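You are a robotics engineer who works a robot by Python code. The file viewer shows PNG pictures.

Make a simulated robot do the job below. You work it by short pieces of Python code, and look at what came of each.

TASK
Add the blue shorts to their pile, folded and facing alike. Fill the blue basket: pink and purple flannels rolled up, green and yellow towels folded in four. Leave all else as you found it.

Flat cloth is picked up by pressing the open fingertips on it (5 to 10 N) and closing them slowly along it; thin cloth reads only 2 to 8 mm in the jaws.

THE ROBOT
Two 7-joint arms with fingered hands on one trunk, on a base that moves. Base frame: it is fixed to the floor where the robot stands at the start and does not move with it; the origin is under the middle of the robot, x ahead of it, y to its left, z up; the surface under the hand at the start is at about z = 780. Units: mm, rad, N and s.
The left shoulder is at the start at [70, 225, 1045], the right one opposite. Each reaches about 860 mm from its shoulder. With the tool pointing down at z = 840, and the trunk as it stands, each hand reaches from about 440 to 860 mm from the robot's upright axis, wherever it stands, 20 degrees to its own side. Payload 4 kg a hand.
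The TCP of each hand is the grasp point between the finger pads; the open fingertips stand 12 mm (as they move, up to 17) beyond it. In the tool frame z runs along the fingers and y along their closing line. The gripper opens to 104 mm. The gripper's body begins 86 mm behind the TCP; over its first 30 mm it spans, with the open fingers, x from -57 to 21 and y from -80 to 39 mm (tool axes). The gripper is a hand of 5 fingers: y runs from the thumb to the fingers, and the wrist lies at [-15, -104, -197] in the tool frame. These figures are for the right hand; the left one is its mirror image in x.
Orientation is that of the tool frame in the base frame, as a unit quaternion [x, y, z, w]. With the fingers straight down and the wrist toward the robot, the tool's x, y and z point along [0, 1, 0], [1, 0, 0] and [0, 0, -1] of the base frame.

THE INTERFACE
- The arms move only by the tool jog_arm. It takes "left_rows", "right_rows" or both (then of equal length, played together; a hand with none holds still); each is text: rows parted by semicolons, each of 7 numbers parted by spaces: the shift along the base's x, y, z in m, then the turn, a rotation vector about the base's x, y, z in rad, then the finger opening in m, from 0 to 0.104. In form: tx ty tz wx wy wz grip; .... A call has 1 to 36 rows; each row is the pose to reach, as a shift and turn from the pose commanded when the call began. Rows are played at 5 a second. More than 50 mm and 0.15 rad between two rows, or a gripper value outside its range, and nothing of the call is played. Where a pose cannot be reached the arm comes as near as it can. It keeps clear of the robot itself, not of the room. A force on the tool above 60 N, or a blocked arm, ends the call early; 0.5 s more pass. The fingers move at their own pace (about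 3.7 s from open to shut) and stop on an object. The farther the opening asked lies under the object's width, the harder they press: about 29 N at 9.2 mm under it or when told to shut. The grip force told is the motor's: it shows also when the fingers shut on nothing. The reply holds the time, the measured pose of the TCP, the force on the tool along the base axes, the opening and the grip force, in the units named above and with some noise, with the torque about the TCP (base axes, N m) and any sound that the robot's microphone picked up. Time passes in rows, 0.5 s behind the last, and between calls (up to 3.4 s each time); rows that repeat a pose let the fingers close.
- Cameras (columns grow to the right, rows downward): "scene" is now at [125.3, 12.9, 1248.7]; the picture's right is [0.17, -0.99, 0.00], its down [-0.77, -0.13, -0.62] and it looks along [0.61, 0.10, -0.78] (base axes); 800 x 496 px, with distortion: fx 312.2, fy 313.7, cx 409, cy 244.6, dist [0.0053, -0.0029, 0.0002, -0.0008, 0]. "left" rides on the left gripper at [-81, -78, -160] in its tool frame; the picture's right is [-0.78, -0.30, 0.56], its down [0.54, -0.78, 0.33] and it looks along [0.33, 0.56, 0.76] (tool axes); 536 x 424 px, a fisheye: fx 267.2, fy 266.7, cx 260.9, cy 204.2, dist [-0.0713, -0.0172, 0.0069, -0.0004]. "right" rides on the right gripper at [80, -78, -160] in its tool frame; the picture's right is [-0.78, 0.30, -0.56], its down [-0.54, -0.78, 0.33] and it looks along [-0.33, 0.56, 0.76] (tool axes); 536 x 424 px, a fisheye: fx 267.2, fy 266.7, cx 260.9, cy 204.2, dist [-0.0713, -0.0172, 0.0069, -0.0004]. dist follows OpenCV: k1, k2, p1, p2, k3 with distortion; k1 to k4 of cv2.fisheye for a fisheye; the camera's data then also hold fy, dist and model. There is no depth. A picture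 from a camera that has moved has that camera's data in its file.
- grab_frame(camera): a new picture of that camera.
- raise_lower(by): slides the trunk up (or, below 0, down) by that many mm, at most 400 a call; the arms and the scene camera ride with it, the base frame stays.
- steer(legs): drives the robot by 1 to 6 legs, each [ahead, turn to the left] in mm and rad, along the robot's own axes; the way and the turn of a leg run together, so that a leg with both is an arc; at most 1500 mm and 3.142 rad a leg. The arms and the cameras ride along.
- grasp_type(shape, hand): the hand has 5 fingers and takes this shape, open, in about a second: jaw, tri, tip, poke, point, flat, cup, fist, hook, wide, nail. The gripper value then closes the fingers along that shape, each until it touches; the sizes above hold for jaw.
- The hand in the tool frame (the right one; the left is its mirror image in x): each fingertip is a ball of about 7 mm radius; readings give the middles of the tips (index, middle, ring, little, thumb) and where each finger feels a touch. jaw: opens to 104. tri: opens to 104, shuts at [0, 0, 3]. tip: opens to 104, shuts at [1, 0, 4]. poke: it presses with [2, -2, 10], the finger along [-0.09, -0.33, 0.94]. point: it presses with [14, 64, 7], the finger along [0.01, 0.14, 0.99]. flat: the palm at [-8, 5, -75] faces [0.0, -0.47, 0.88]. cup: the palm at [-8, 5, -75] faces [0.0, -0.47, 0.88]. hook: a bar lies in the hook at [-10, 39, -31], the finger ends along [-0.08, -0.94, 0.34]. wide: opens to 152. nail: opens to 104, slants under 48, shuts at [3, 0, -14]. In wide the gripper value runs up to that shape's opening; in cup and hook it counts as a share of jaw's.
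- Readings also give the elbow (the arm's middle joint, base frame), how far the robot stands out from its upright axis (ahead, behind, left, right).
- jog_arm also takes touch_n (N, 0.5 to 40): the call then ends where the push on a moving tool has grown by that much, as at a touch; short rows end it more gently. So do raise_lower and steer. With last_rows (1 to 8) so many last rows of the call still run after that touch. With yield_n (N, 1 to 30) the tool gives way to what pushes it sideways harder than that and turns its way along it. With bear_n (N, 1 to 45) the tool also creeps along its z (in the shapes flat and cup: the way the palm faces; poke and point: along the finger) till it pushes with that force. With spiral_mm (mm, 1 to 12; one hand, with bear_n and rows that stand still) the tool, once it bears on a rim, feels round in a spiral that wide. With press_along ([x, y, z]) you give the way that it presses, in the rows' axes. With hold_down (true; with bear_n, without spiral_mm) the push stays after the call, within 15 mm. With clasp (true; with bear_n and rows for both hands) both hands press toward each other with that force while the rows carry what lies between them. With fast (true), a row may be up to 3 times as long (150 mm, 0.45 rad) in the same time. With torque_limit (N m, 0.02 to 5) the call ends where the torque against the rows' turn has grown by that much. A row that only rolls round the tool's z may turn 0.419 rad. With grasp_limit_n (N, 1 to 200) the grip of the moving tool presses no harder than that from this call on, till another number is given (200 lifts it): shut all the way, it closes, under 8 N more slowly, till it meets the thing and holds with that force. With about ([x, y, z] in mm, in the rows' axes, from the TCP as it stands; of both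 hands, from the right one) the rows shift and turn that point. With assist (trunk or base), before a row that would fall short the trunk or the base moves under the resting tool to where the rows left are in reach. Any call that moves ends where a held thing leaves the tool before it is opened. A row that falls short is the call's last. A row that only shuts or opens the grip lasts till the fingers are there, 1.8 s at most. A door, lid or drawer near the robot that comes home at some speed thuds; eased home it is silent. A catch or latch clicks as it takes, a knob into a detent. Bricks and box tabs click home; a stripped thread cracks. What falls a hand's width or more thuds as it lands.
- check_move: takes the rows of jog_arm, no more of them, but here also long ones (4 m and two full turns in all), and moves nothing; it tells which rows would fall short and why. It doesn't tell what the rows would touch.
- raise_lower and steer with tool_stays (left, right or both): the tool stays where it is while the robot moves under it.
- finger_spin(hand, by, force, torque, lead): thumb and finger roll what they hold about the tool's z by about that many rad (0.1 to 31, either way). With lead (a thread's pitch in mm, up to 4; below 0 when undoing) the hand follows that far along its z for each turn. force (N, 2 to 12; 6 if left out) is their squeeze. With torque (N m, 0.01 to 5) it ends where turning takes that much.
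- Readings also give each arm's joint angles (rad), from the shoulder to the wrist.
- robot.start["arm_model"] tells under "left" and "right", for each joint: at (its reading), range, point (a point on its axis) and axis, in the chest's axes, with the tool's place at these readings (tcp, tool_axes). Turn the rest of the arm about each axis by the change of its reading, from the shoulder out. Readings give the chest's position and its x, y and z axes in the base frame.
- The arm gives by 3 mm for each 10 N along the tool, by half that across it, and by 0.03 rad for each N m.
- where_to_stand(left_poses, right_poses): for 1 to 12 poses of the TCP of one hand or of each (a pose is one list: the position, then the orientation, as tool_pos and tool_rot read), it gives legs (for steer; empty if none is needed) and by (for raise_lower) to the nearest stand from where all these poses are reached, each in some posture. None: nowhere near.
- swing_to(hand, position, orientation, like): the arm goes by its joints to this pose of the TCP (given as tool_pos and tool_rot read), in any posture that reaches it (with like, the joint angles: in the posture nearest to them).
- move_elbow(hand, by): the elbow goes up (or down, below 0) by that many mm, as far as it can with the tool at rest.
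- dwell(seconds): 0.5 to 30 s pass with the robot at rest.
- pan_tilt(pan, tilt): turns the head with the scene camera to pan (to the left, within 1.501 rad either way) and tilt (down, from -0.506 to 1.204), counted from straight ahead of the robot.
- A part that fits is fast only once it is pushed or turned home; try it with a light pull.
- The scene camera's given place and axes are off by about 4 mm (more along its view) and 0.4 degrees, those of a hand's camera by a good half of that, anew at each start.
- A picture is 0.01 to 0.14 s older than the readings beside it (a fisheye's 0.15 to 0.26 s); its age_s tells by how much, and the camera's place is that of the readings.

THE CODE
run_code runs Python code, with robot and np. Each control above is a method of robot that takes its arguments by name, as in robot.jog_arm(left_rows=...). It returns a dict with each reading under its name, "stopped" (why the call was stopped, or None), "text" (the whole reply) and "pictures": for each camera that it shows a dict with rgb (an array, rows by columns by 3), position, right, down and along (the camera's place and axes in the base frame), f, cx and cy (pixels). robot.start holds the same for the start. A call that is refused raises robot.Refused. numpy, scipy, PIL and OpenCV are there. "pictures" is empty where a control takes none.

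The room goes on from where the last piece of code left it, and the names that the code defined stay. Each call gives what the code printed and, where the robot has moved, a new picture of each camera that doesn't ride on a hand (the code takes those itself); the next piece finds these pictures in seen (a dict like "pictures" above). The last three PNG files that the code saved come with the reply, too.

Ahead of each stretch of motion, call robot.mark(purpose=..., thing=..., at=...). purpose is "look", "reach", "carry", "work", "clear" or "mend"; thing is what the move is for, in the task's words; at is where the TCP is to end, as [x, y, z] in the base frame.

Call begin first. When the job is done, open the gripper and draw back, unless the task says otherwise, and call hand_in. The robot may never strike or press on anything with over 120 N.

Request:
begin()

```text
The code runs in /workdir/runs/start0.
time_s: 0.0
left_tool_pos: [478.6, 263.2, 926.7]
left_tool_rot: [0.706, 0.708, -0.001, 0.001]
left_contact_force: [0.0, 0.0, 0.0]
left_wrist_torque: [0.0, 0.0, 0.0]
left_grip_width: 103.8
left_finger_force: 0.1
left_shape: jaw
left_fingertips: [[-5.8, 57.8, 3.3], [10.9, 59.7, 4.3], [27.0, 60.0, 0.2], [42.8, 56.7, -19.0], [0.2, -59.1, 1.9]]
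left_joint angles: [1.056, 1.063, -0.663, 2.229, 1.086, -1.702, 0.894]
left_elbow: [227.0, 507.0, 974.0]
right_tool_pos: [582.6, -182.5, 948.1]
right_tool_rot: [0.707, 0.707, 0.0, 0.0]
right_contact_force: [0.0, 0.0, 0.0]
right_wrist_torque: [0.0, 0.0, 0.0]
right_grip_width: 103.8
right_finger_force: 0.1
right_shape: jaw
right_fingertips: [[6.7, 57.9, 2.6], [-11.3, 59.4, 3.7], [-28.3, 58.7, -0.5], [-42.9, 56.9, -18.9], [0.3, -59.2, 1.6]]
right_joint angles: [1.323, 0.691, -0.918, 1.836, 0.941, -1.714, 0.871]
right_elbow: [329.0, -423.0, 992.0]
trunk travel left (down, up): [-540.0, 400.0]
robot x, y, heading: [-1.6, -0.2, 0.002]
stands out: [660.0, 270.0, 590.0, 500.0]
chest position: [0.2, 0.1, 1044.8]
chest axes: [[1.0, 0.0, -0.0002], [0.0, 1.0, -0.0001], [0.0002, 0.0001, 1.0]]
head pan, tilt: [0.169, 0.901]
at 0 s; pictures: scene
```

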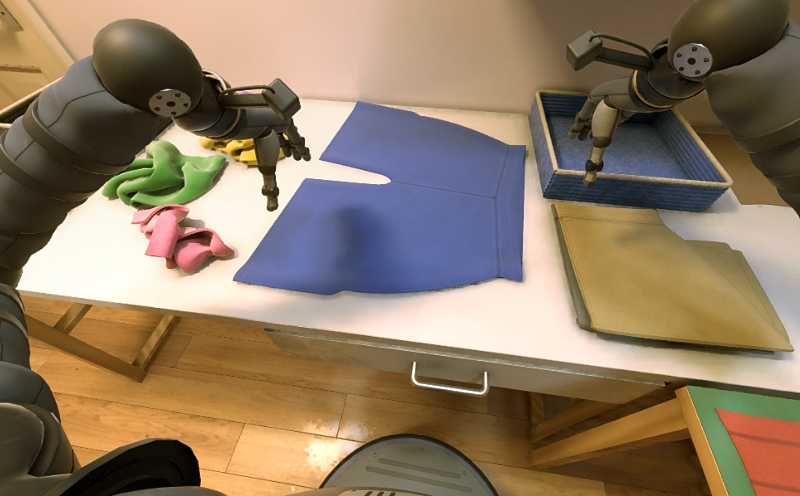

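```python
import cv2, numpy as np, json
from PIL import Image
print({k:(v if k not in('pictures','text') else None) for k,v in robot.start.items()})
P={}
for c in ['scene','left','right']:
    r=robot.grab_frame(camera=c)
    p=r['pictures'][c]; P[c]=p
    print(c,{k:v for k,v in p.items() if k!='rgb'})
    im=Image.fromarray(p['rgb']); im.resize((im.width*2,im.height*2),Image.LANCZOS).save(c+'0.png')
```

```text
{'stopped': None, 'text': None, 'time_s': 0.0, 'left_tool_pos': [478.6, 263.2, 926.7], 'left_tool_rot': [0.706, 0.708, -0.001, 0.001], 'left_contact_force': [0.0, 0.0, 0.0], 'left_wrist_torque': [0.0, 0.0, 0.0], 'left_grip_width': 103.8, 'left_finger_force': 0.1, 'left_shape': 'jaw', 'left_fingertips': [[-5.8, 57.8, 3.3], [10.9, 59.7, 4.3], [27.0, 60.0, 0.2], [42.8, 56.7, -19.0], [0.2, -59.1, 1.9]], 'left_joint angles': [1.056, 1.063, -0.663, 2.229, 1.086, -1.702, 0.894], 'left_elbow': [227.0, 507.0, 974.0], 'right_tool_pos': [582.6, -182.5, 948.1], 'right_tool_rot': [0.707, 0.707, 0.0, 0.0], 'right_contact_force': [0.0, 0.0, 0.0], 'right_wrist_torque': [0.0, 0.0, 0.0], 'right_grip_width': 103.8, 'right_finger_force': 0.1, 'right_shape': 'jaw', 'right_fingertips': [[6.7, 57.9, 2.6], [-11.3, 59.4, 3.7], [-28.3, 58.7, -0.5], [-42.9, 56.9, -18.9], [0.3, -59.2, 1.6]], 'right_joint angles': [1.323, 0.691, -0.918, 1.836, 0.941, -1.714, 0.871], 'right_elbow': [329.0, -423.0, 992.0], 'trunk travel left (down, up)': [-540.0, 400.0], 'robot x, y, heading': [-1.6, -0.2, 0.002], 'stands out': [660.0, 270.0, 590.0, 500.0], 'chest position': [0.2, 0.1, 1044.8], 'chest axes': [[1.0, 0.0, -0.0002], [0.0, 1.0, -0.0001], [0.0002, 0.0001, 1.0]], 'head pan, tilt': [0.169, 0.901], 'pictures': None, 'arm_model': {'left': {'at': [1.05558, 1.06203, -0.6634, 2.22826, 1.0849, -1.7017, 0.89343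], 'range': [[-1.15192, 2.96706], [-0.40143, 2.56563], [-2.56563, 2.56563], [0.03491, 2.51327], [-2.86234, 2.86234], [-2.00713, 2.00713], [-3.00197, 3.00197]], 'point': [[69.8, 154.9, 0.1], [69.8, 224.9, 0.1], [111.8, 311.4, -23.7], [226.8, 507.2, -70.7], [285.5, 440.8, -21.7], [373.8, 278.3, 79.4], [406.9, 278.2, 35.4]], 'axis': [[0.0, -1.0, -0.0001], [0.4926, 0.0, 0.8703], [-0.4238, -0.8734, 0.2399], [0.2955, -0.3837, -0.8749], [-0.4187, 0.7712, -0.4796], [-0.6214, -0.6284, -0.468], [-0.602, 0.0006, 0.7985]], 'slides': [False, False, False, False, False, False, False], 'tcp': [478.3, 263.1, -117.8], 'tool_axes': [[-0.0013, 1.0, -0.0017], [1.0, 0.0013, 0.0002], [0.0002, -0.0017, -1.0]]}, 'right': {'at': [1.32366, 0.69167, -0.91717, 1.83574, 0.94108, -1.71461, 0.87092], 'range': [[-1.15192, 2.96706], [-0.40143, 2.56563], [-2.56563, 2.56563], [0.03491, 2.51327], [-2.86234, 2.86234], [-2.00713, 2.00713], [-3.00197, 3.00197]], 'point': [[69.8, -155.1, 0.1], [69.8, -225.1, 0.1], [143.8, -288.2, -18.6], [329.1, -423.3, -52.7], [388.7, -357.3, -4.4], [477.6, -197.7, 100.7], [510.7, -197.7, 56.8]], 'axis': [[0.0, -1.0, -0.0001], [-0.2444, 0.0, -0.9697], [0.7468, -0.6379, -0.1883], [-0.182, -0.4683, 0.8646], [0.4218, 0.7571, 0.4989], [0.6107, -0.644, 0.4609], [0.6028, 0.0005, -0.7979]], 'slides': [False, False, False, False, False, False, False], 'tcp': [582.3, -182.6, -96.4], 'tool_axes': [[-0.0005, 1.0, 0.0003], [1.0, 0.0005, 0.0012], [0.0012, 0.0003, -1.0]]}}}
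scene {'position': array([ 125.3,   12.9, 1248.7]), 'right': array([ 0.1688, -0.9856,  0.    ]), 'down': array([-0.773 , -0.1324, -0.6204]), 'along': array([ 0.6115,  0.1047, -0.7843]), 'f': 312.2, 'cx': 409.0, 'cy': 244.6, 'fy': 313.7, 'dist': array([ 0.0053, -0.0029,  0.0002, -0.0008,  0.    ]), 'model': 'radial', 'age_s': 0.034}
left {'position': array([ 400.6,  182.5, 1086.3]), 'right': array([-0.2954, -0.7771, -0.5557]), 'down': array([-0.7787,  0.5329, -0.3312]), 'along': array([ 0.5536,  0.3349, -0.7625]), 'f': 267.2, 'cx': 260.9, 'cy': 204.2, 'fy': 266.7, 'dist': array([-0.0713, -0.0172,  0.0069, -0.0004]), 'model': 'fisheye', 'age_s': 0.208}
right {'position': array([ 504.5, -101. , 1106.9]), 'right': array([ 0.2975, -0.7766,  0.5554]), 'down': array([-0.7764, -0.5354, -0.3326]), 'along': array([ 0.5557, -0.3322, -0.7621]), 'f': 267.2, 'cx': 260.9, 'cy': 204.2, 'fy': 266.7, 'dist': array([-0.0713, -0.0172,  0.0069, -0.0004]), 'model': 'fisheye', 'age_s': 0.213}
at 0 s; pictures: scene0.png, left0.png, right0.png
```

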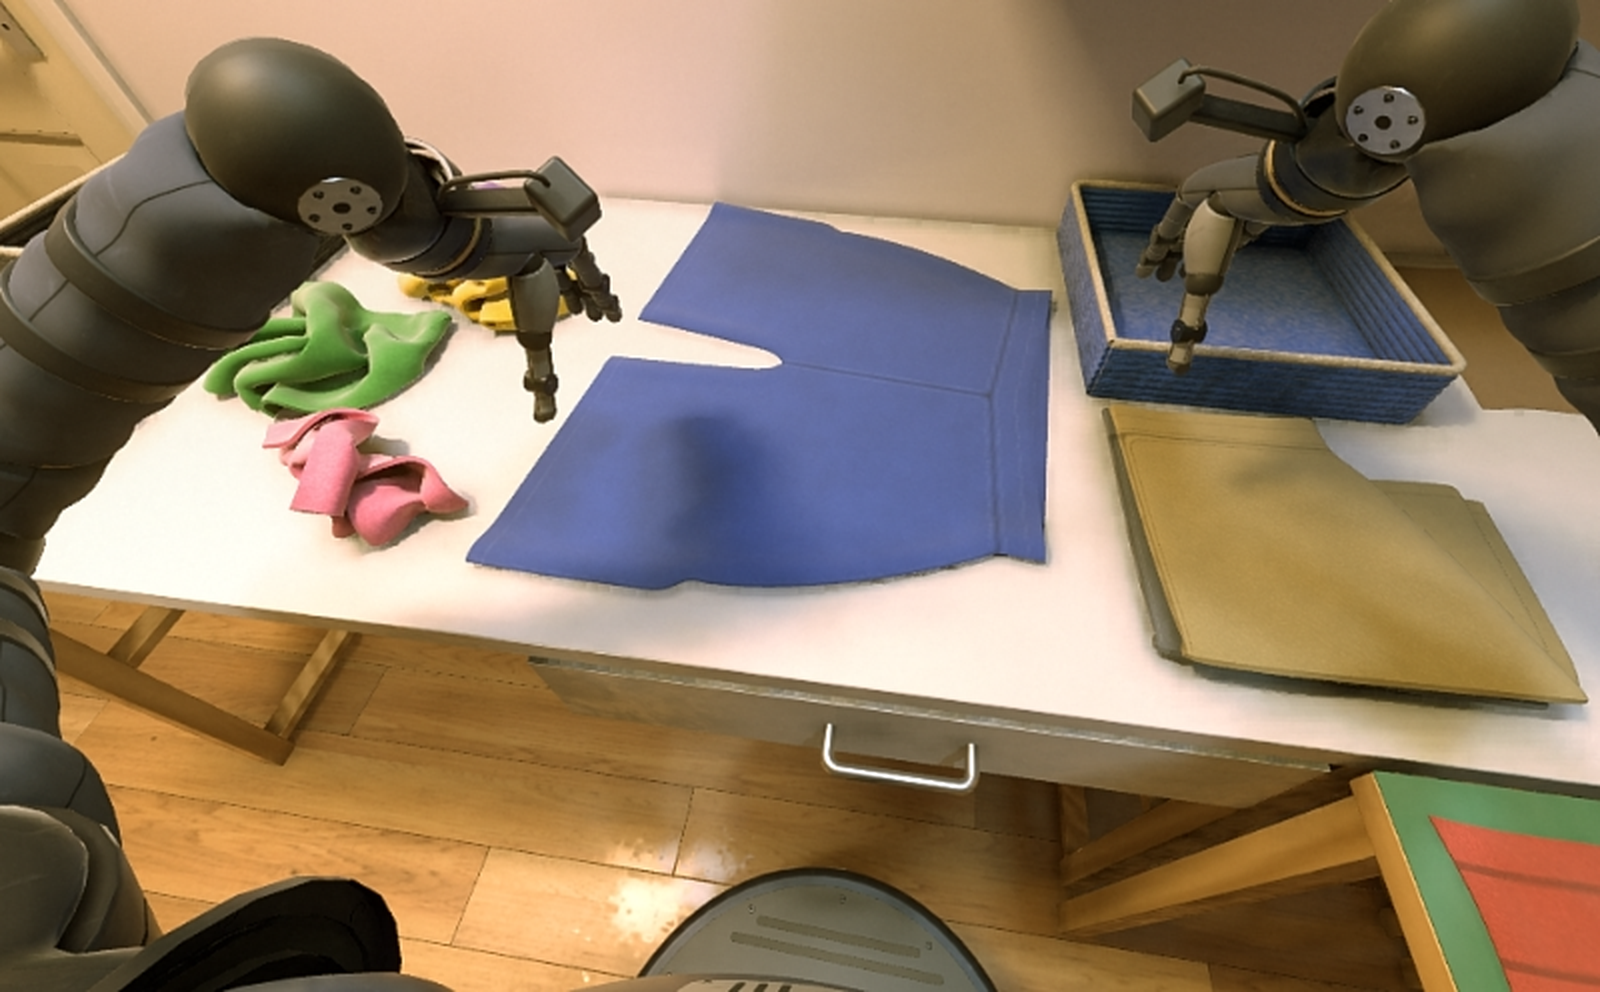

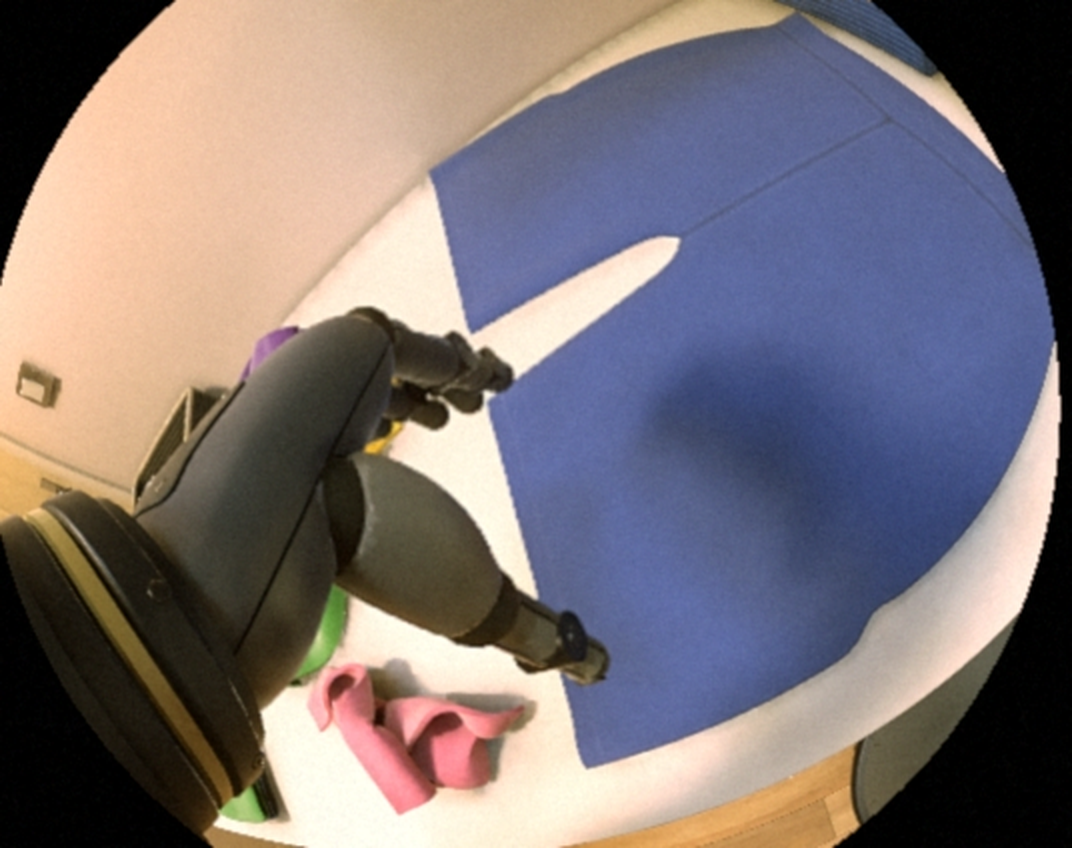

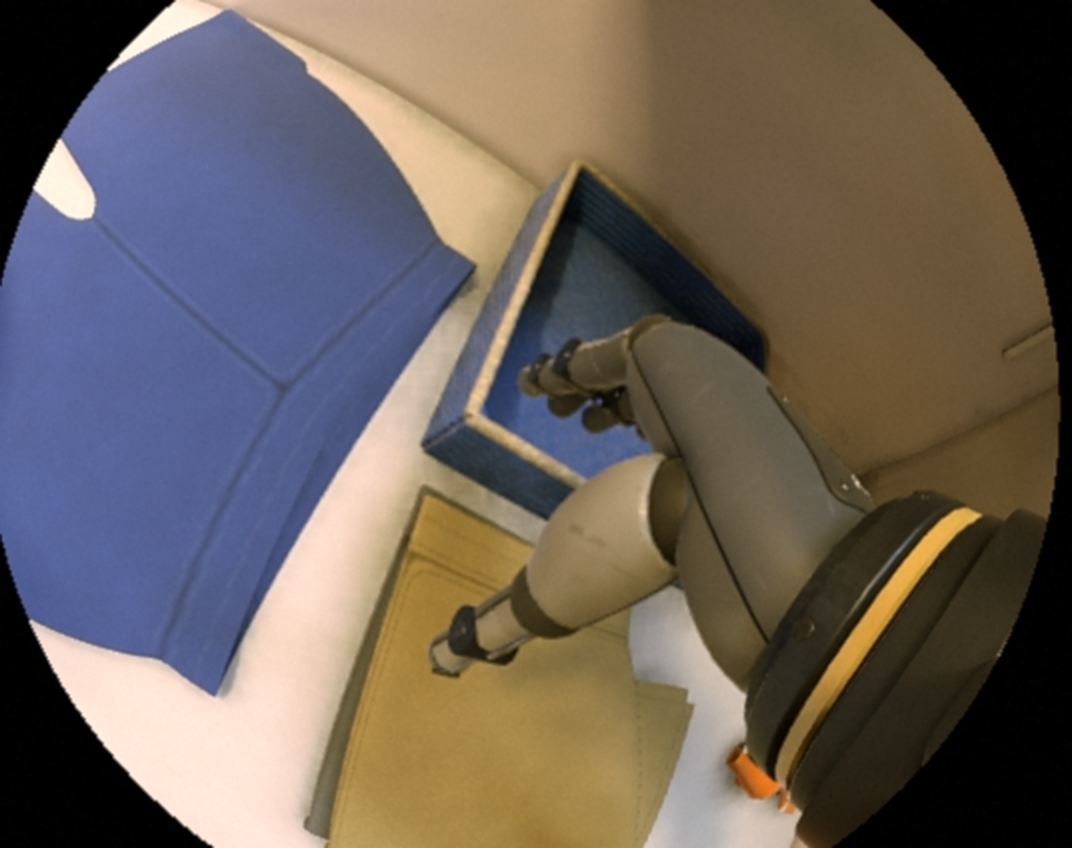

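```python
from PIL import ImageDraw
from scipy.spatial.transform import Rotation as Rot
def proj(p,X):
    X=np.asarray(X,float); sh=X.shape[:-1]; X=X.reshape(-1,3)-p['position']
    x=X@p['right'];y=X@p['down'];z=X@p['along']
    d=p['dist']
    if p['model']=='fisheye':
        r=np.hypot(x,y)+1e-9; th=np.arctan2(r,z)
        td=th*(1+d[0]*th**2+d[1]*th**4+d[2]*th**6+d[3]*th**8)
        u=p['f']*td*x/r+p['cx']; v=p['fy']*td*y/r+p['cy']
        bad=th>1.45
    else:
        bad=z<1; z=np.where(bad,1,z)
        a=x/z;b=y/z;r2=a*a+b*b;k=1+d[0]*r2+d[1]*r2**2+d[4]*r2**3
        u=p['f']*(a*k+2*d[2]*a*b+d[3]*(r2+2*a*a))+p['cx']
        v=p['fy']*(b*k+d[2]*(r2+2*b*b)+2*d[3]*a*b)+p['cy']
        bad|=r2>4
    u=np.where(bad,-1e4,u);v=np.where(bad,-1e4,v)
    return np.stack([u,v],-1).reshape(sh+(2,))
def ray(p,u,v):
    K=np.array([[p['f'],0,p['cx']],[0,p['fy'],p['cy']],[0,0,1]],float)
    pt=np.array([[[u,v]]],float)
    if p['model']=='fisheye': a,b=cv2.fisheye.undistortPoints(pt,K,np.array(p['dist'],float))[0,0]
    else: a,b=cv2.undistortPoints(pt,K,np.array(p['dist'],float))[0,0]
    d=a*p['right']+b*p['down']+p['along']; return d/np.linalg.norm(d)
def bp(p,u,v,z=780):
    d=ray(p,u,v); return p['position']+d*(z-p['position'][2])/d[2]
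def tri(obs):
    A=np.zeros((3,3));b=np.zeros(3)
    for p,u,v in obs:
        d=ray(p,u,v);M=np.eye(3)-np.outer(d,d);A+=M;b+=M@p['position']
    X=np.linalg.solve(A,b)
    return X.round(1),[np.round(proj(p,X)-[u,v],1).tolist() for p,u,v in obs]
def ortho(p,xr=(250,1050),yr=(-750,850),z=780,s=1.0,fn=None,grid=50,pts=None):
    xs=np.arange(xr[1],xr[0],-1/s); ys=np.arange(yr[1],yr[0],-1/s)
    XX,YY=np.meshgrid(xs,ys,indexing='ij')
    uv=proj(p,np.stack([XX,YY,np.full_like(XX,z)],-1)).astype(np.float32)
    im=cv2.remap(p['rgb'],uv[...,0],uv[...,1],cv2.INTER_CUBIC)
    if fn is None: return im
    im=Image.fromarray(im); d=ImageDraw.Draw(im,'RGBA')
    if grid:
        for x in range(int(np.ceil(xr[0]/grid))*grid,int(xr[1])+1,grid):
            r=(xr[1]-x)*s; d.line([(0,r),(im.width,r)],fill=(0,0,0,70 if x%100==0 else 30)); d.text((2,r),str(x),fill=(255,0,0,255))
        for y in range(int(np.ceil(yr[0]/grid))*grid,int(yr[1])+1,grid):
            c=(yr[1]-y)*s; d.line([(c,0),(c,im.height)],fill=(0,0,0,70 if y%100==0 else 30)); d.text((c+2,2),str(y),fill=(255,0,0,255))
    if pts is not None:
        for q in pts:
            c=(yr[1]-q[1])*s;r=(xr[1]-q[0])*s; d.ellipse([c-3,r-3,c+3,r+3],outline=(255,0,0,255))
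    im.save(fn); return im
def crop(p,box,fn,k=4):
    im=Image.fromarray(p['rgb']).crop(box); im.resize((im.width*k,im.height*k),Image.LANCZOS).save(fn)
ortho(P['scene'],fn='o1.png');
crop(P['scene'],(520,170,800,390),'c1.png',5)
ortho(P['right'],xr=(250,1000),yr=(-700,200),s=1.4,fn='o2.png');
print(tri([(P['scene'],389.5,181),(P['left'],340,119),(P['right'],47,108.5)]))
print(tri([(P['scene'],495,198),(P['left'],444.5,60),(P['right'],143,193)]))
print(tri([(P['scene'],358,101.5),(P['left'],215,86.5),(P['right'],114,5)]))
print(tri([(P['scene'],233.5,280),(P['left'],293,384)]))
print(tri([(P['scene'],522.5,281),(P['right'],108,348)]))
print('basket',tri([(P['scene'],556,169),(P['right'],236,208)]),tri([(P['scene'],538,91),(P['right'],290,81)]))
print('pile',tri([(P['scene'],555,203),(P['right'],213,247)]))
```

```text
(array([665.8, 147.1, 780.1]), [[1.5, -0.2], [0.7, 2.4], [-0.0, -2.1]])
(array([646.4, -82.9, 785.7]), [[-1.2, -1.4], [1.0, 1.2], [1.7, 1.2]])
(array([987.1, 313.2, 787. ]), [[-0.2, -0.0], [1.8, 0.9], [0.8, -1.7]])
(array([359.2, 362.3, 784. ]), [[0.1, 0.0], [-0.1, 0.0]])
(array([ 443.9, -130.1,  781.9]), [[-2.2, -0.6], [2.3, 2.1]])
basket (array([ 657.8, -183.1,  863.4]), [[-1.5, -0.2], [1.8, 1.5]]) (array([ 903.1, -162.1,  895.4]), [[0.1, 0.2], [-0.0, -0.3]])
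pile (array([ 626.5, -196.6,  805.1]), [[-2.3, -0.3], [2.7, 2.1]])
at 0 s; pictures: o1.png, c1.png, o2.png
```

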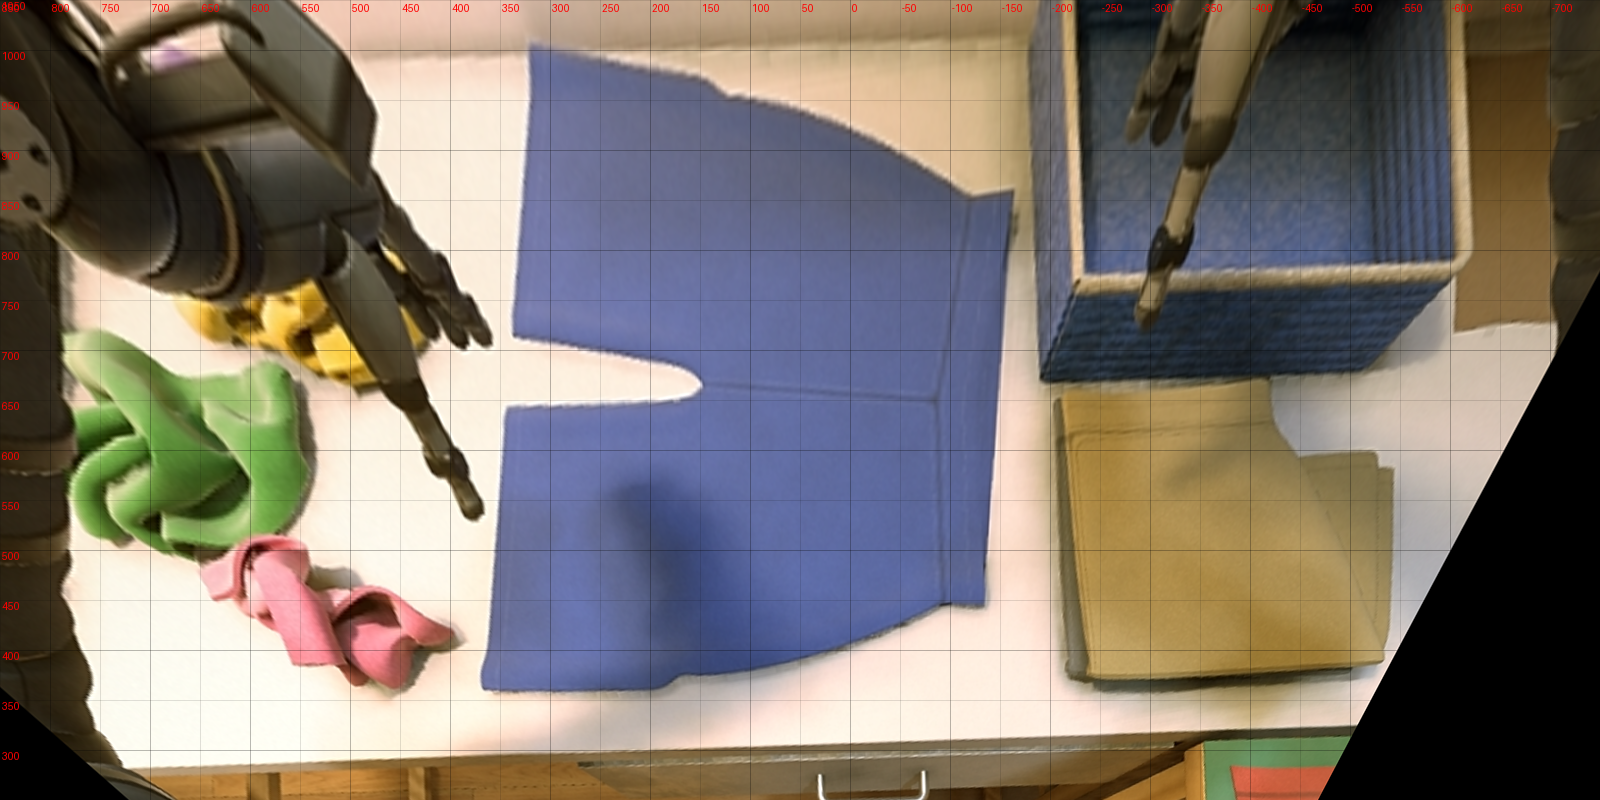

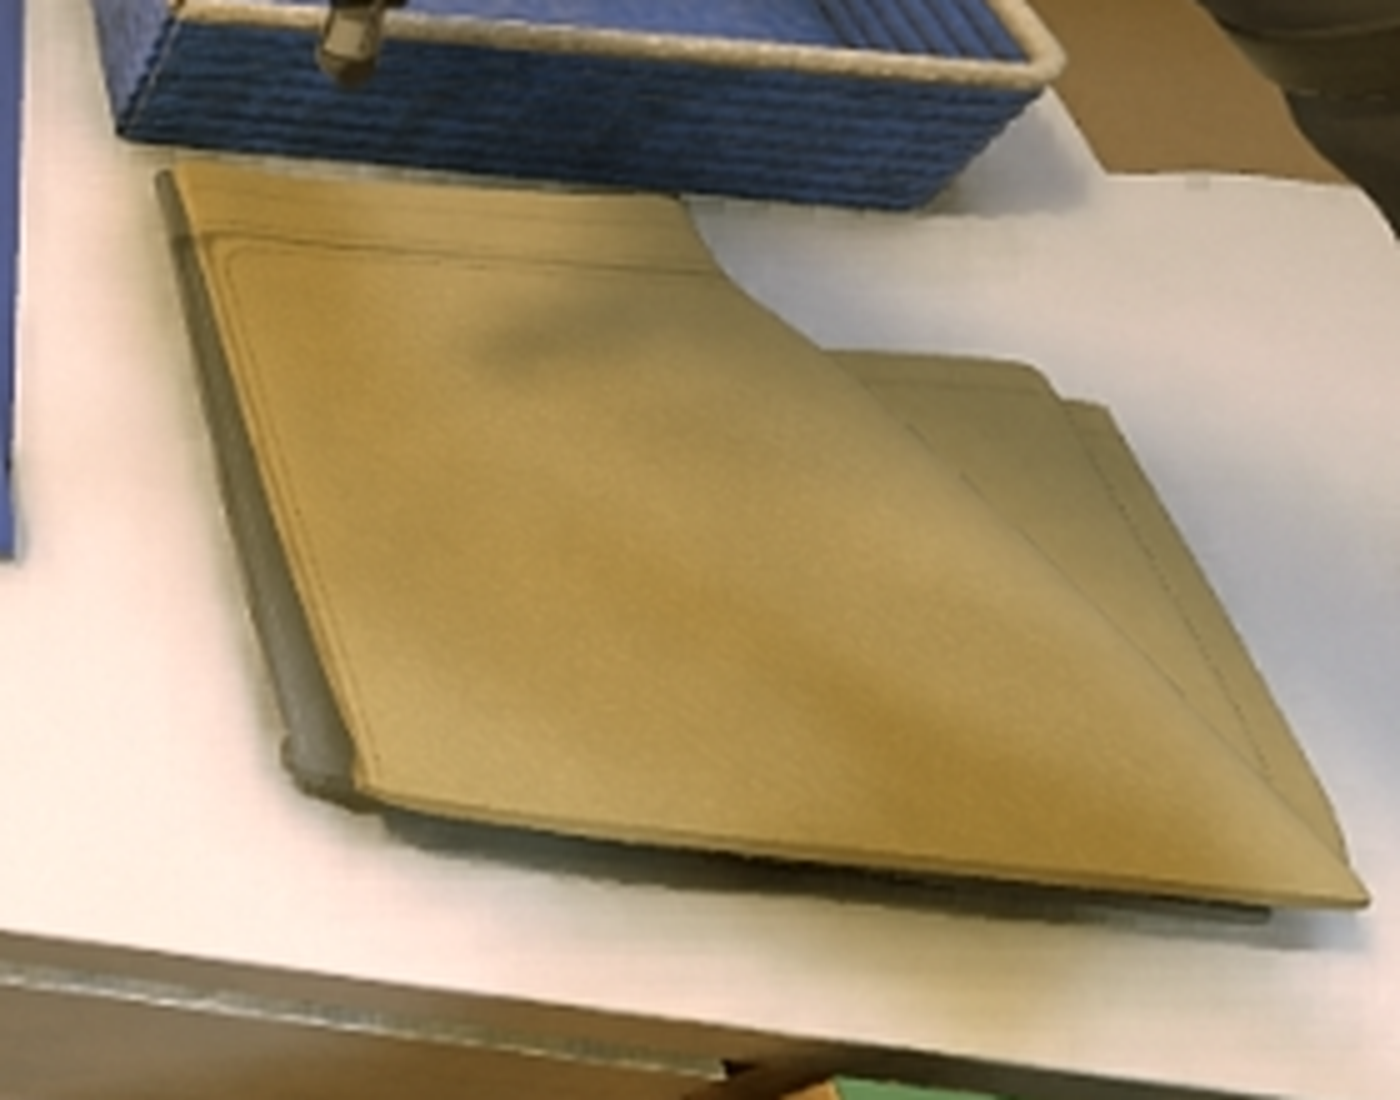

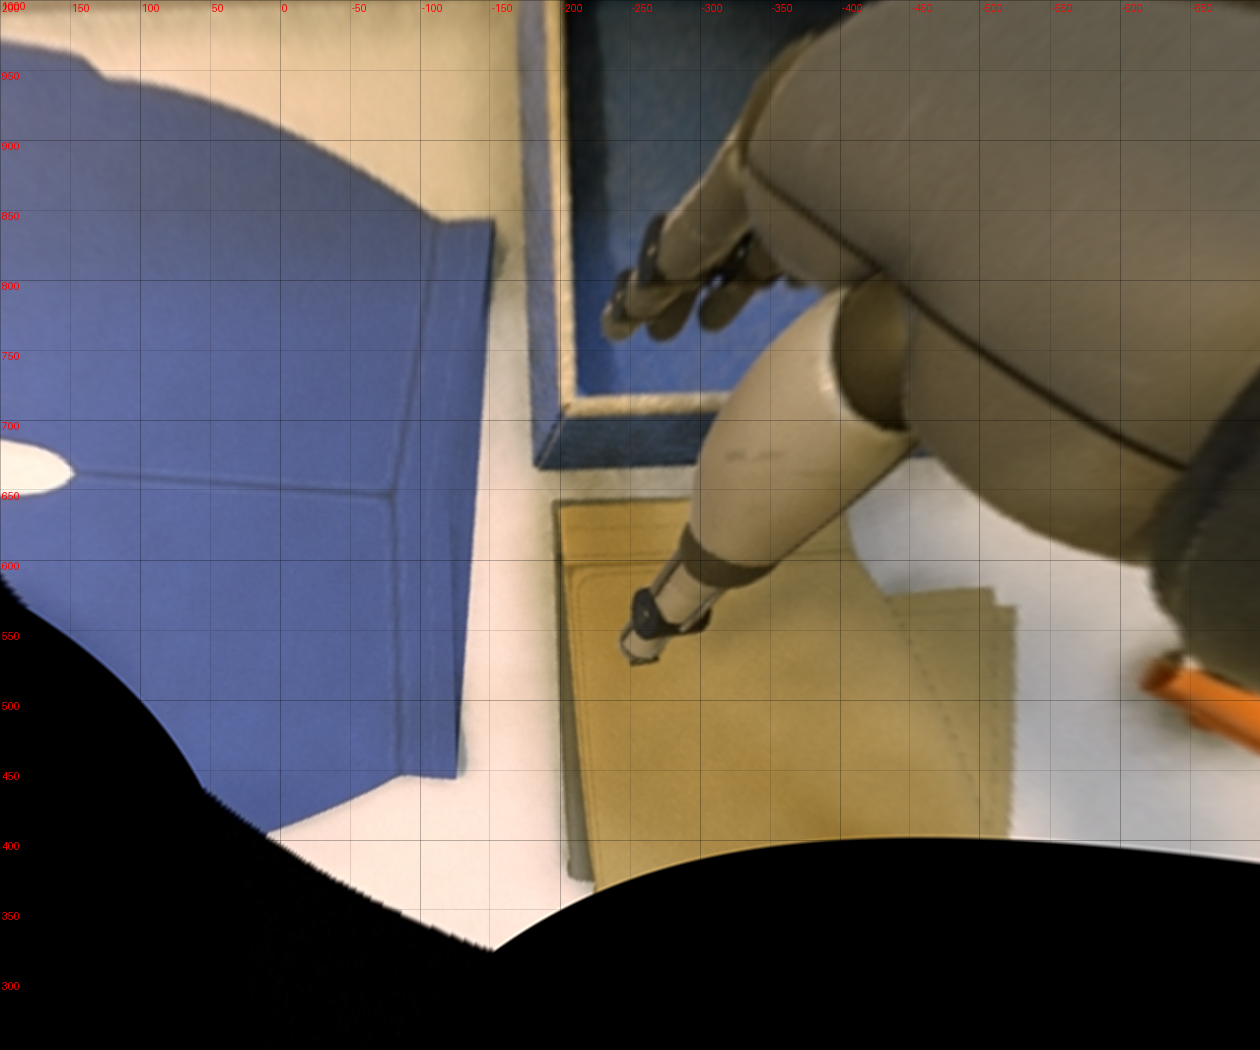

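```python
robot.mark(purpose="look",thing="pile of shorts",at=[582.6,-182.5,948.1])
r=robot.pan_tilt(pan=-0.65,tilt=0.85)
pR=robot.grab_frame(camera='scene')['pictures']['scene']
crop(pR,(0,0,800,496),'c1.png',2)
robot.mark(purpose="look",thing="flannels and towels",at=[478.6,263.2,926.7])
r=robot.pan_tilt(pan=0.75,tilt=0.75)
pL=robot.grab_frame(camera='scene')['pictures']['scene']
crop(pL,(0,0,800,496),'c2.png',2)
ortho(pR,xr=(250,800),yr=(-800,-100),s=2,z=795,fn='o1.png');
```

```text
at 3 s; pictures: scene, c1.png, c2.png, o1.png
```

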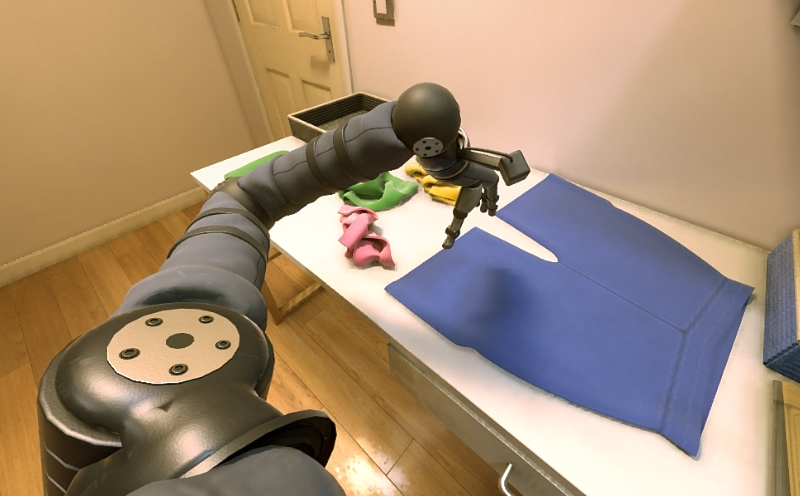

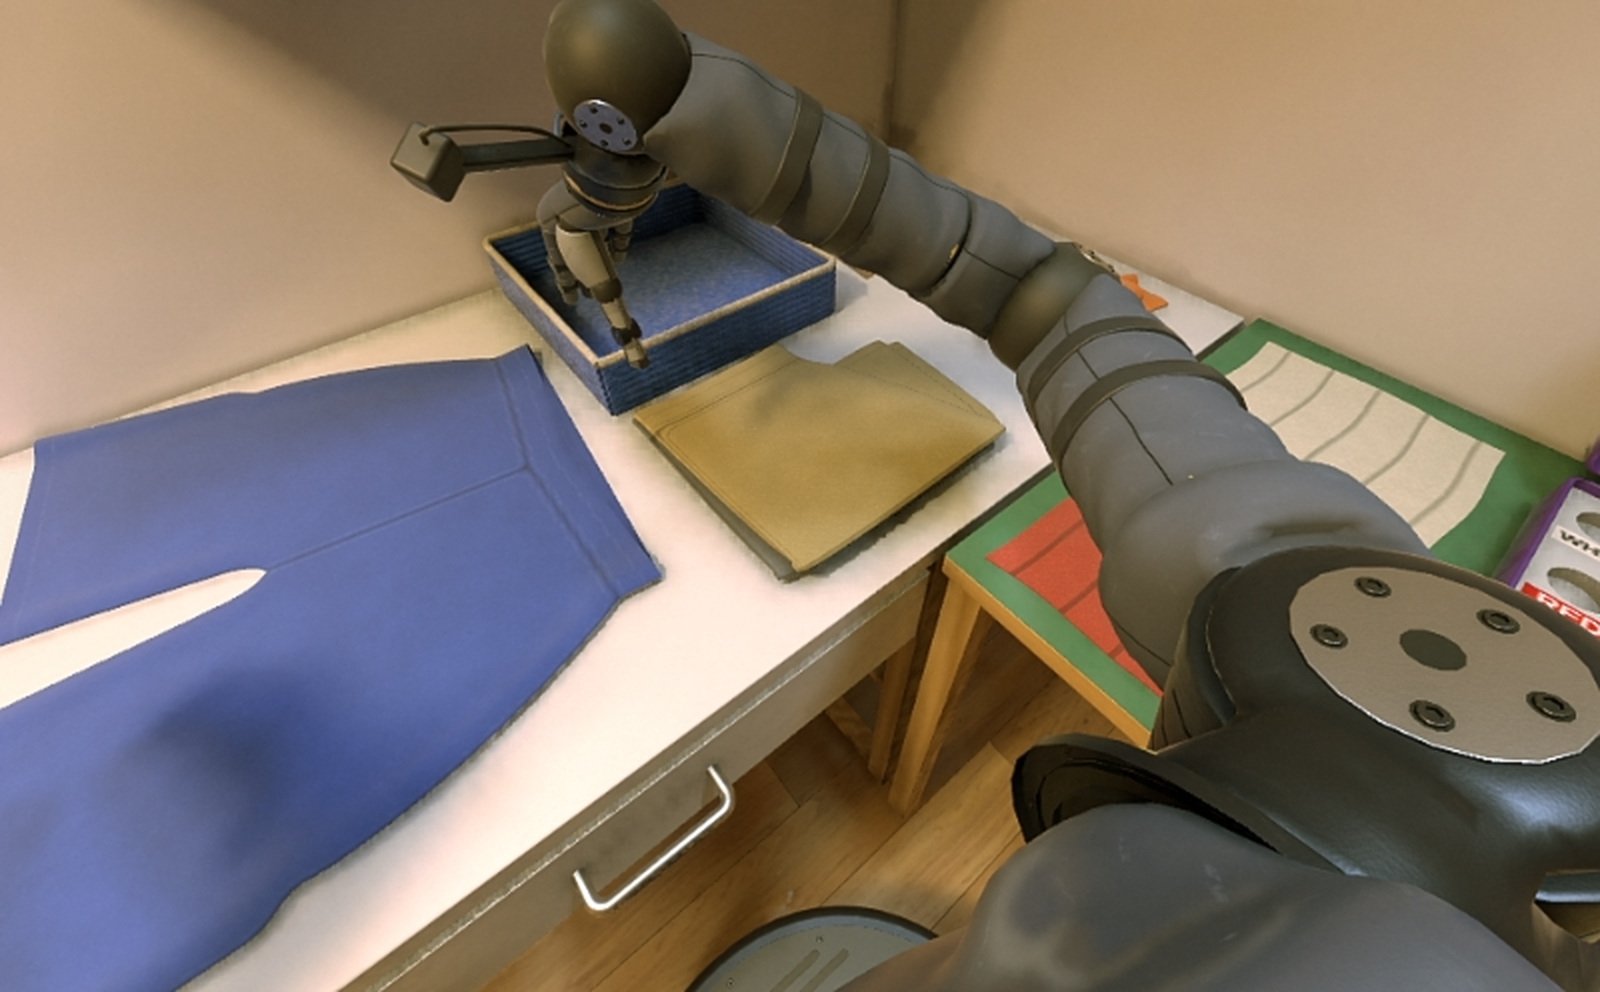

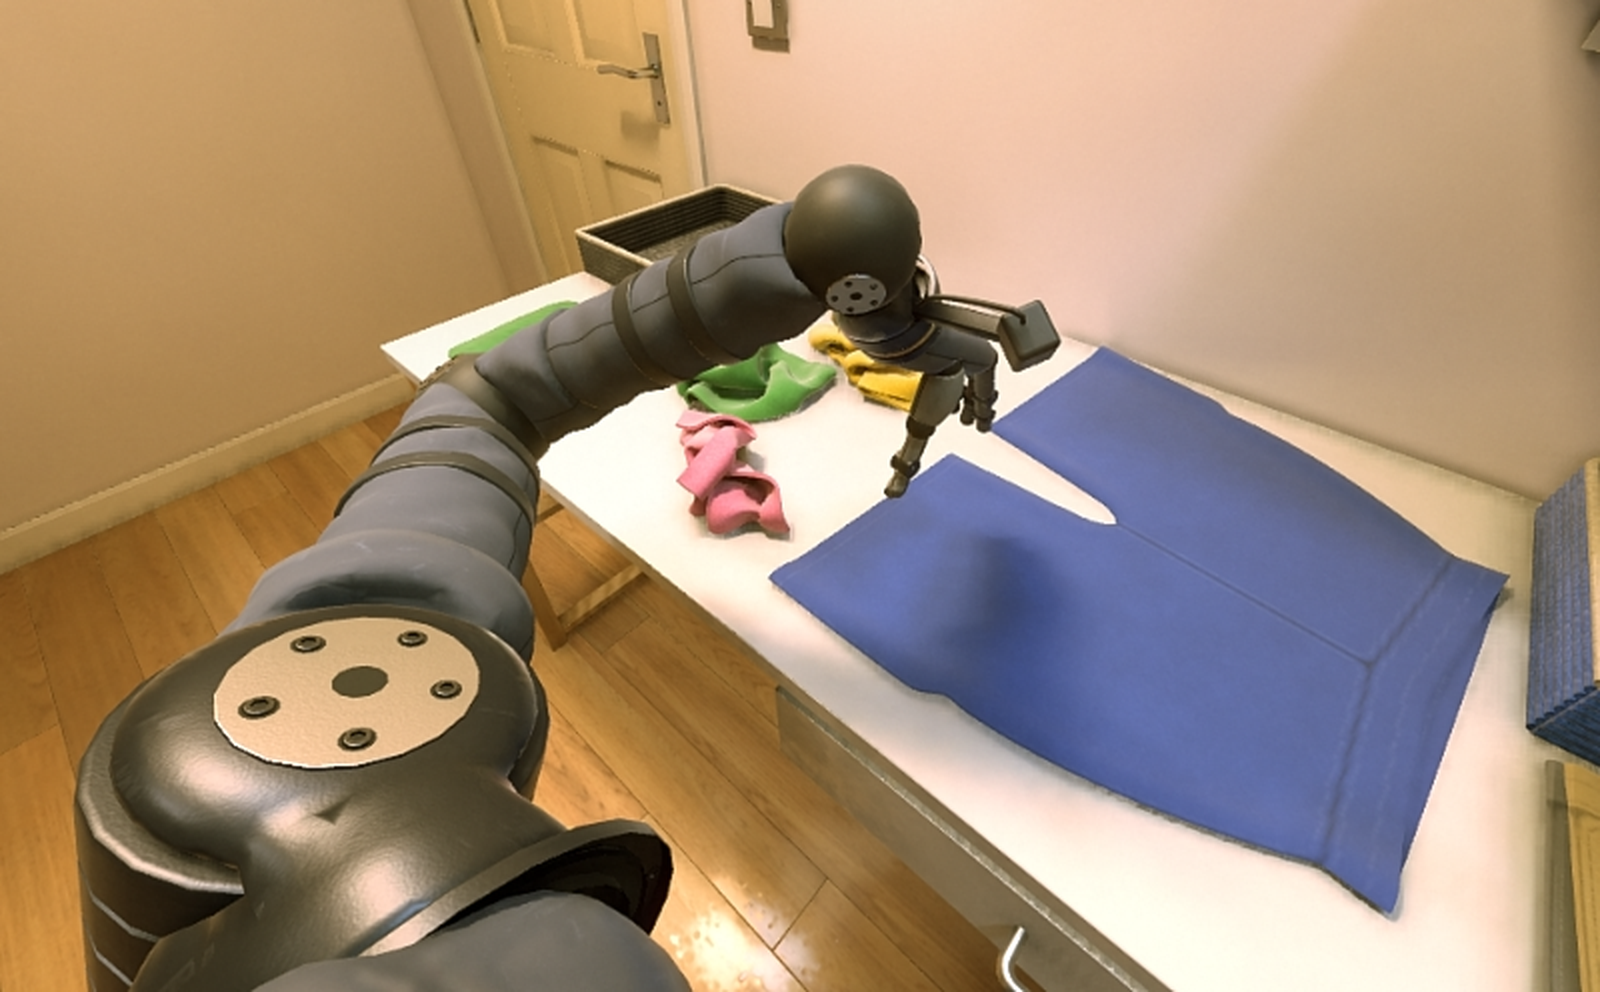

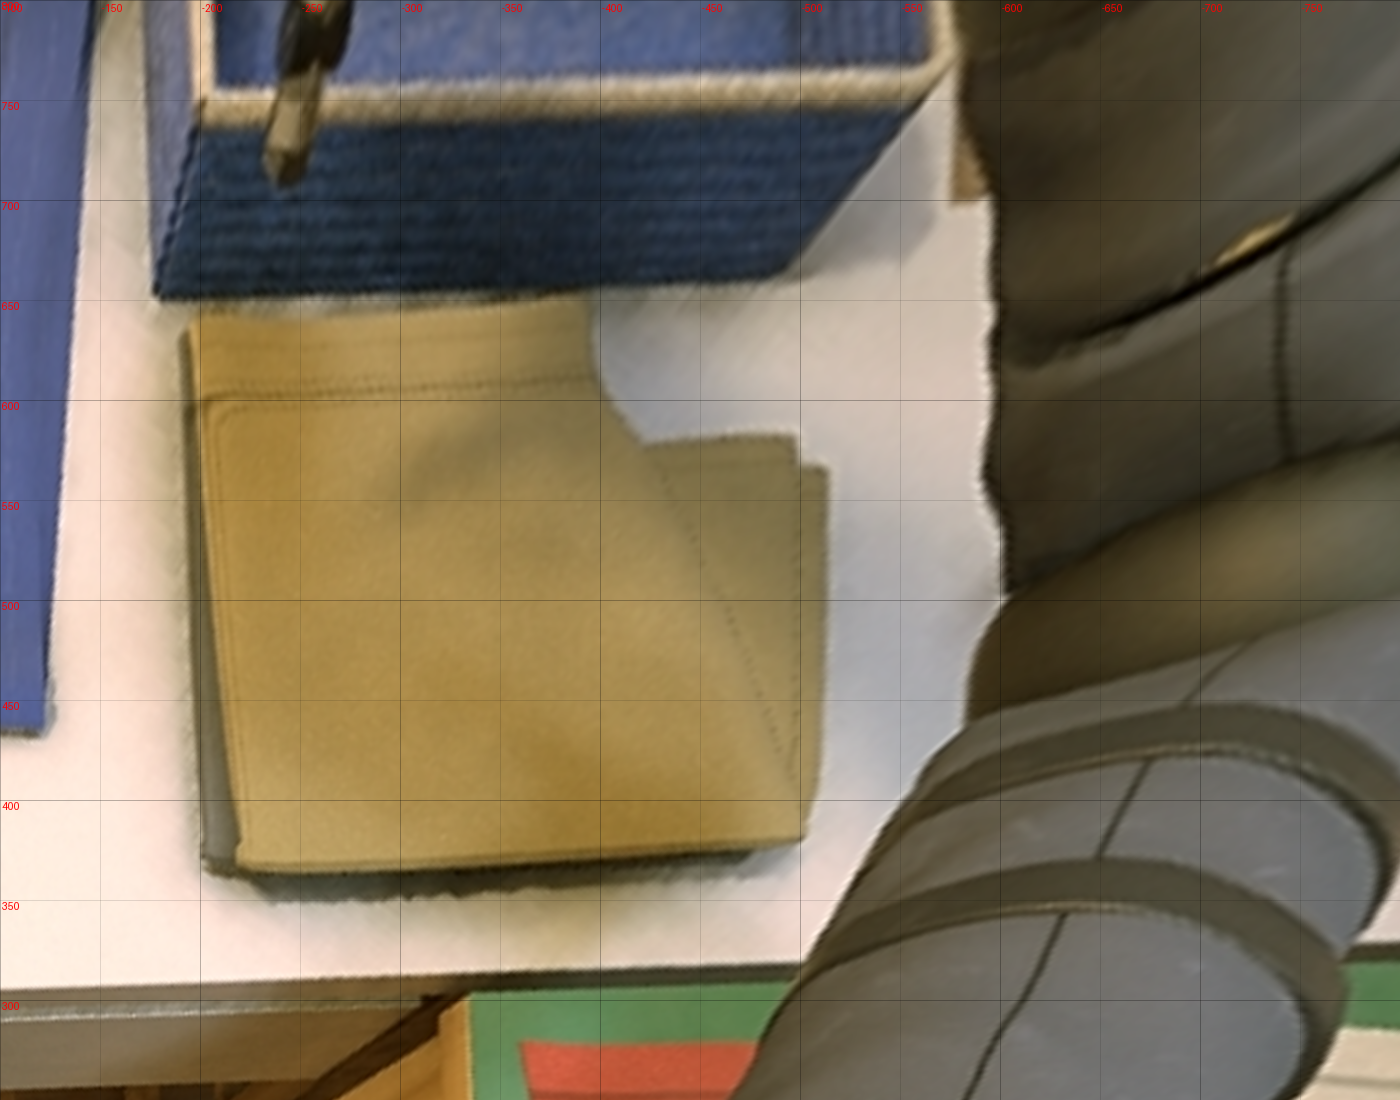

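```python
AM=robot.start['arm_model']
def FK(h,q,full=False):
    m=AM[h]; R=np.eye(3); t=np.zeros(3); pts=[];axs=[]
    for i in range(7):
        a=np.array(m['axis'][i]);a=a/np.linalg.norm(a);p=np.array(m['point'][i])
        pts.append(R@p+t);axs.append(R@a)
        Ri=Rot.from_rotvec(a*(q[i]-m['at'][i])).as_matrix()
        t=R@(p-Ri@p)+t; R=R@Ri
    T=R@np.array(m['tcp'])+t; A=R@np.array(m['tool_axes']).T
    return (T,A,np.array(pts),np.array(axs)) if full else (T,A)
for h in ['left']:
    P_=np.array(AM[h]['point']); print([np.linalg.norm(P_[i+1]-P_[i]).round() for i in range(6)], np.linalg.norm(P_[3]-P_[1]),np.linalg.norm(P_[5]-P_[3]))
R0=np.array([[0,1,0],[1,0,0],[0,0,-1.]]).T
def ori(yaw=0,pitch=0,roll=0):
    # degrees. pitch>0: fingers point toward tool +y side (away, for yaw 0); roll>0: fingers point to the left (for yaw 0)
    return Rot.from_euler('z',yaw,degrees=True)*Rot.from_euler('y',-pitch,degrees=True)*Rot.from_euler('x',roll,degrees=True)*Rot.from_matrix(R0)
S=dict(robot.start)
def upd(r):
    for k,v in r.items():
        if k not in('pictures',): S[k]=v
    return r
upd(r)
CMD={h:[np.array(S[h+'_tool_pos']),Rot.from_quat(S[h+'_tool_rot']),0.104] for h in('left','right')}
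def rowstr(h,poses):
    p0,R0_,_=CMD[h]; out=[]
    for p,R,g in poses:
        d=(np.array(p)-p0)/1000; w=(R*R0_.inv()).as_rotvec()
        out.append(' '.join('%.5f'%v for v in [*d,*w,g]))
    return '; '.join(out)
def chk(**k):
    a={h+'_rows':rowstr(h,[(p,R,0.05) for p,R in v]) for h,v in k.items()}
    r=robot.check_move(**a); return r['text']
print(chk(left=[([385,335,790],ori())],right=[([470,-105,790],ori())]))
print(chk(left=[([385,335,790],ori()),([300,335,950],ori()),([250,335,980],ori()),([500,335,1080],ori()),([810,300,810],ori())],right=[([470,-105,790],ori()),([380,-105,900],ori()),([330,-105,920],ori()),([480,-105,980],ori()),([660,-120,810],ori())]))
print(r['text'])
```

```text
[np.float64(70.0), np.float64(99.0), np.float64(232.0), np.float64(101.0), np.float64(211.0), np.float64(55.0)] 330.68856950309 310.6995654969604
every row is in reach
left fingertips at the last pose, as now bent (base frame): [[443.0, 329.0, 787.0], [444.0, 346.0, 786.0], [445.0, 362.0, 790.0], [442.0, 378.0, 809.0], [326.0, 335.0, 788.0]]
right fingertips at the last pose, as now bent (base frame): [[528.0, -99.0, 787.0], [529.0, -116.0, 786.0], [529.0, -133.0, 790.0], [527.0, -148.0, 809.0], [411.0, -105.0, 788.0]]
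left hand would fall short: row 2, 3, 4 (row 2: joint 4 at its end (1 is at the shoulder); short by 154.0 mm and 0.0 rad; the last pose is in reach with the trunk moved by -50.0 mm; with assist the robot looks for a place from which the rows are in reach)
right hand would fall short: row 3, 4 (row 3: joint 4, 6 at its end (1 is at the shoulder); short by 53.0 mm and 0.0 rad; another posture of the arm reaches the last pose; with assist the robot looks for a place from which the rows are in reach)
left fingertips at the last pose, as now bent (base frame): [[868.0, 294.0, 807.0], [869.0, 311.0, 806.0], [870.0, 327.0, 810.0], [867.0, 343.0, 829.0], [751.0, 300.0, 808.0]]
right fingertips at the last pose, as now bent (base frame): [[718.0, -114.0, 807.0], [719.0, -131.0, 806.0], [719.0, -148.0, 810.0], [717.0, -163.0, 829.0], [601.0, -120.0, 808.0]]
time_s: 3.5
left_tool_pos: [478.6, 263.1, 926.7]
left_tool_rot: [0.706, 0.708, -0.001, 0.001]
left_contact_force: [0.0, 0.0, 0.0]
left_wrist_torque: [0.0, 0.01, 0.0]
left_grip_width: 103.8
left_finger_force: 0.0
left_shape: jaw
left_fingertips: [[-5.8, 57.8, 3.3], [10.9, 59.7, 4.3], [27.0, 60.0, 0.2], [42.8, 56.7, -19.0], [0.2, -59.1, 1.9]]
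left_joint angles: [1.056, 1.063, -0.663, 2.229, 1.086, -1.702, 0.894]
left_elbow: [227.0, 507.0, 974.0]
right_tool_pos: [582.6, -182.5, 948.2]
right_tool_rot: [0.707, 0.707, 0.001, 0.001]
right_contact_force: [-0.1, 0.0, 0.0]
right_wrist_torque: [0.0, -0.04, -0.02]
right_grip_width: 103.8
right_finger_force: 0.1
right_shape: jaw
right_fingertips: [[6.7, 57.9, 2.6], [-11.3, 59.4, 3.7], [-28.3, 58.7, -0.5], [-42.9, 56.9, -18.9], [0.3, -59.2, 1.6]]
right_joint angles: [1.323, 0.691, -0.918, 1.836, 0.941, -1.714, 0.871]
right_elbow: [329.0, -423.0, 992.0]
trunk travel left (down, up): [-540.0, 400.0]
robot x, y, heading: [-1.6, -0.2, 0.002]
stands out: [660.0, 270.0, 590.0, 500.0]
chest position: [0.2, 0.1, 1044.8]
chest axes: [[1.0, 0.0, -0.0002], [0.0, 1.0, 0.0], [0.0002, 0.0, 1.0]]
head pan, tilt: [0.752, 0.75]
at 3 s; pictures: scene
```

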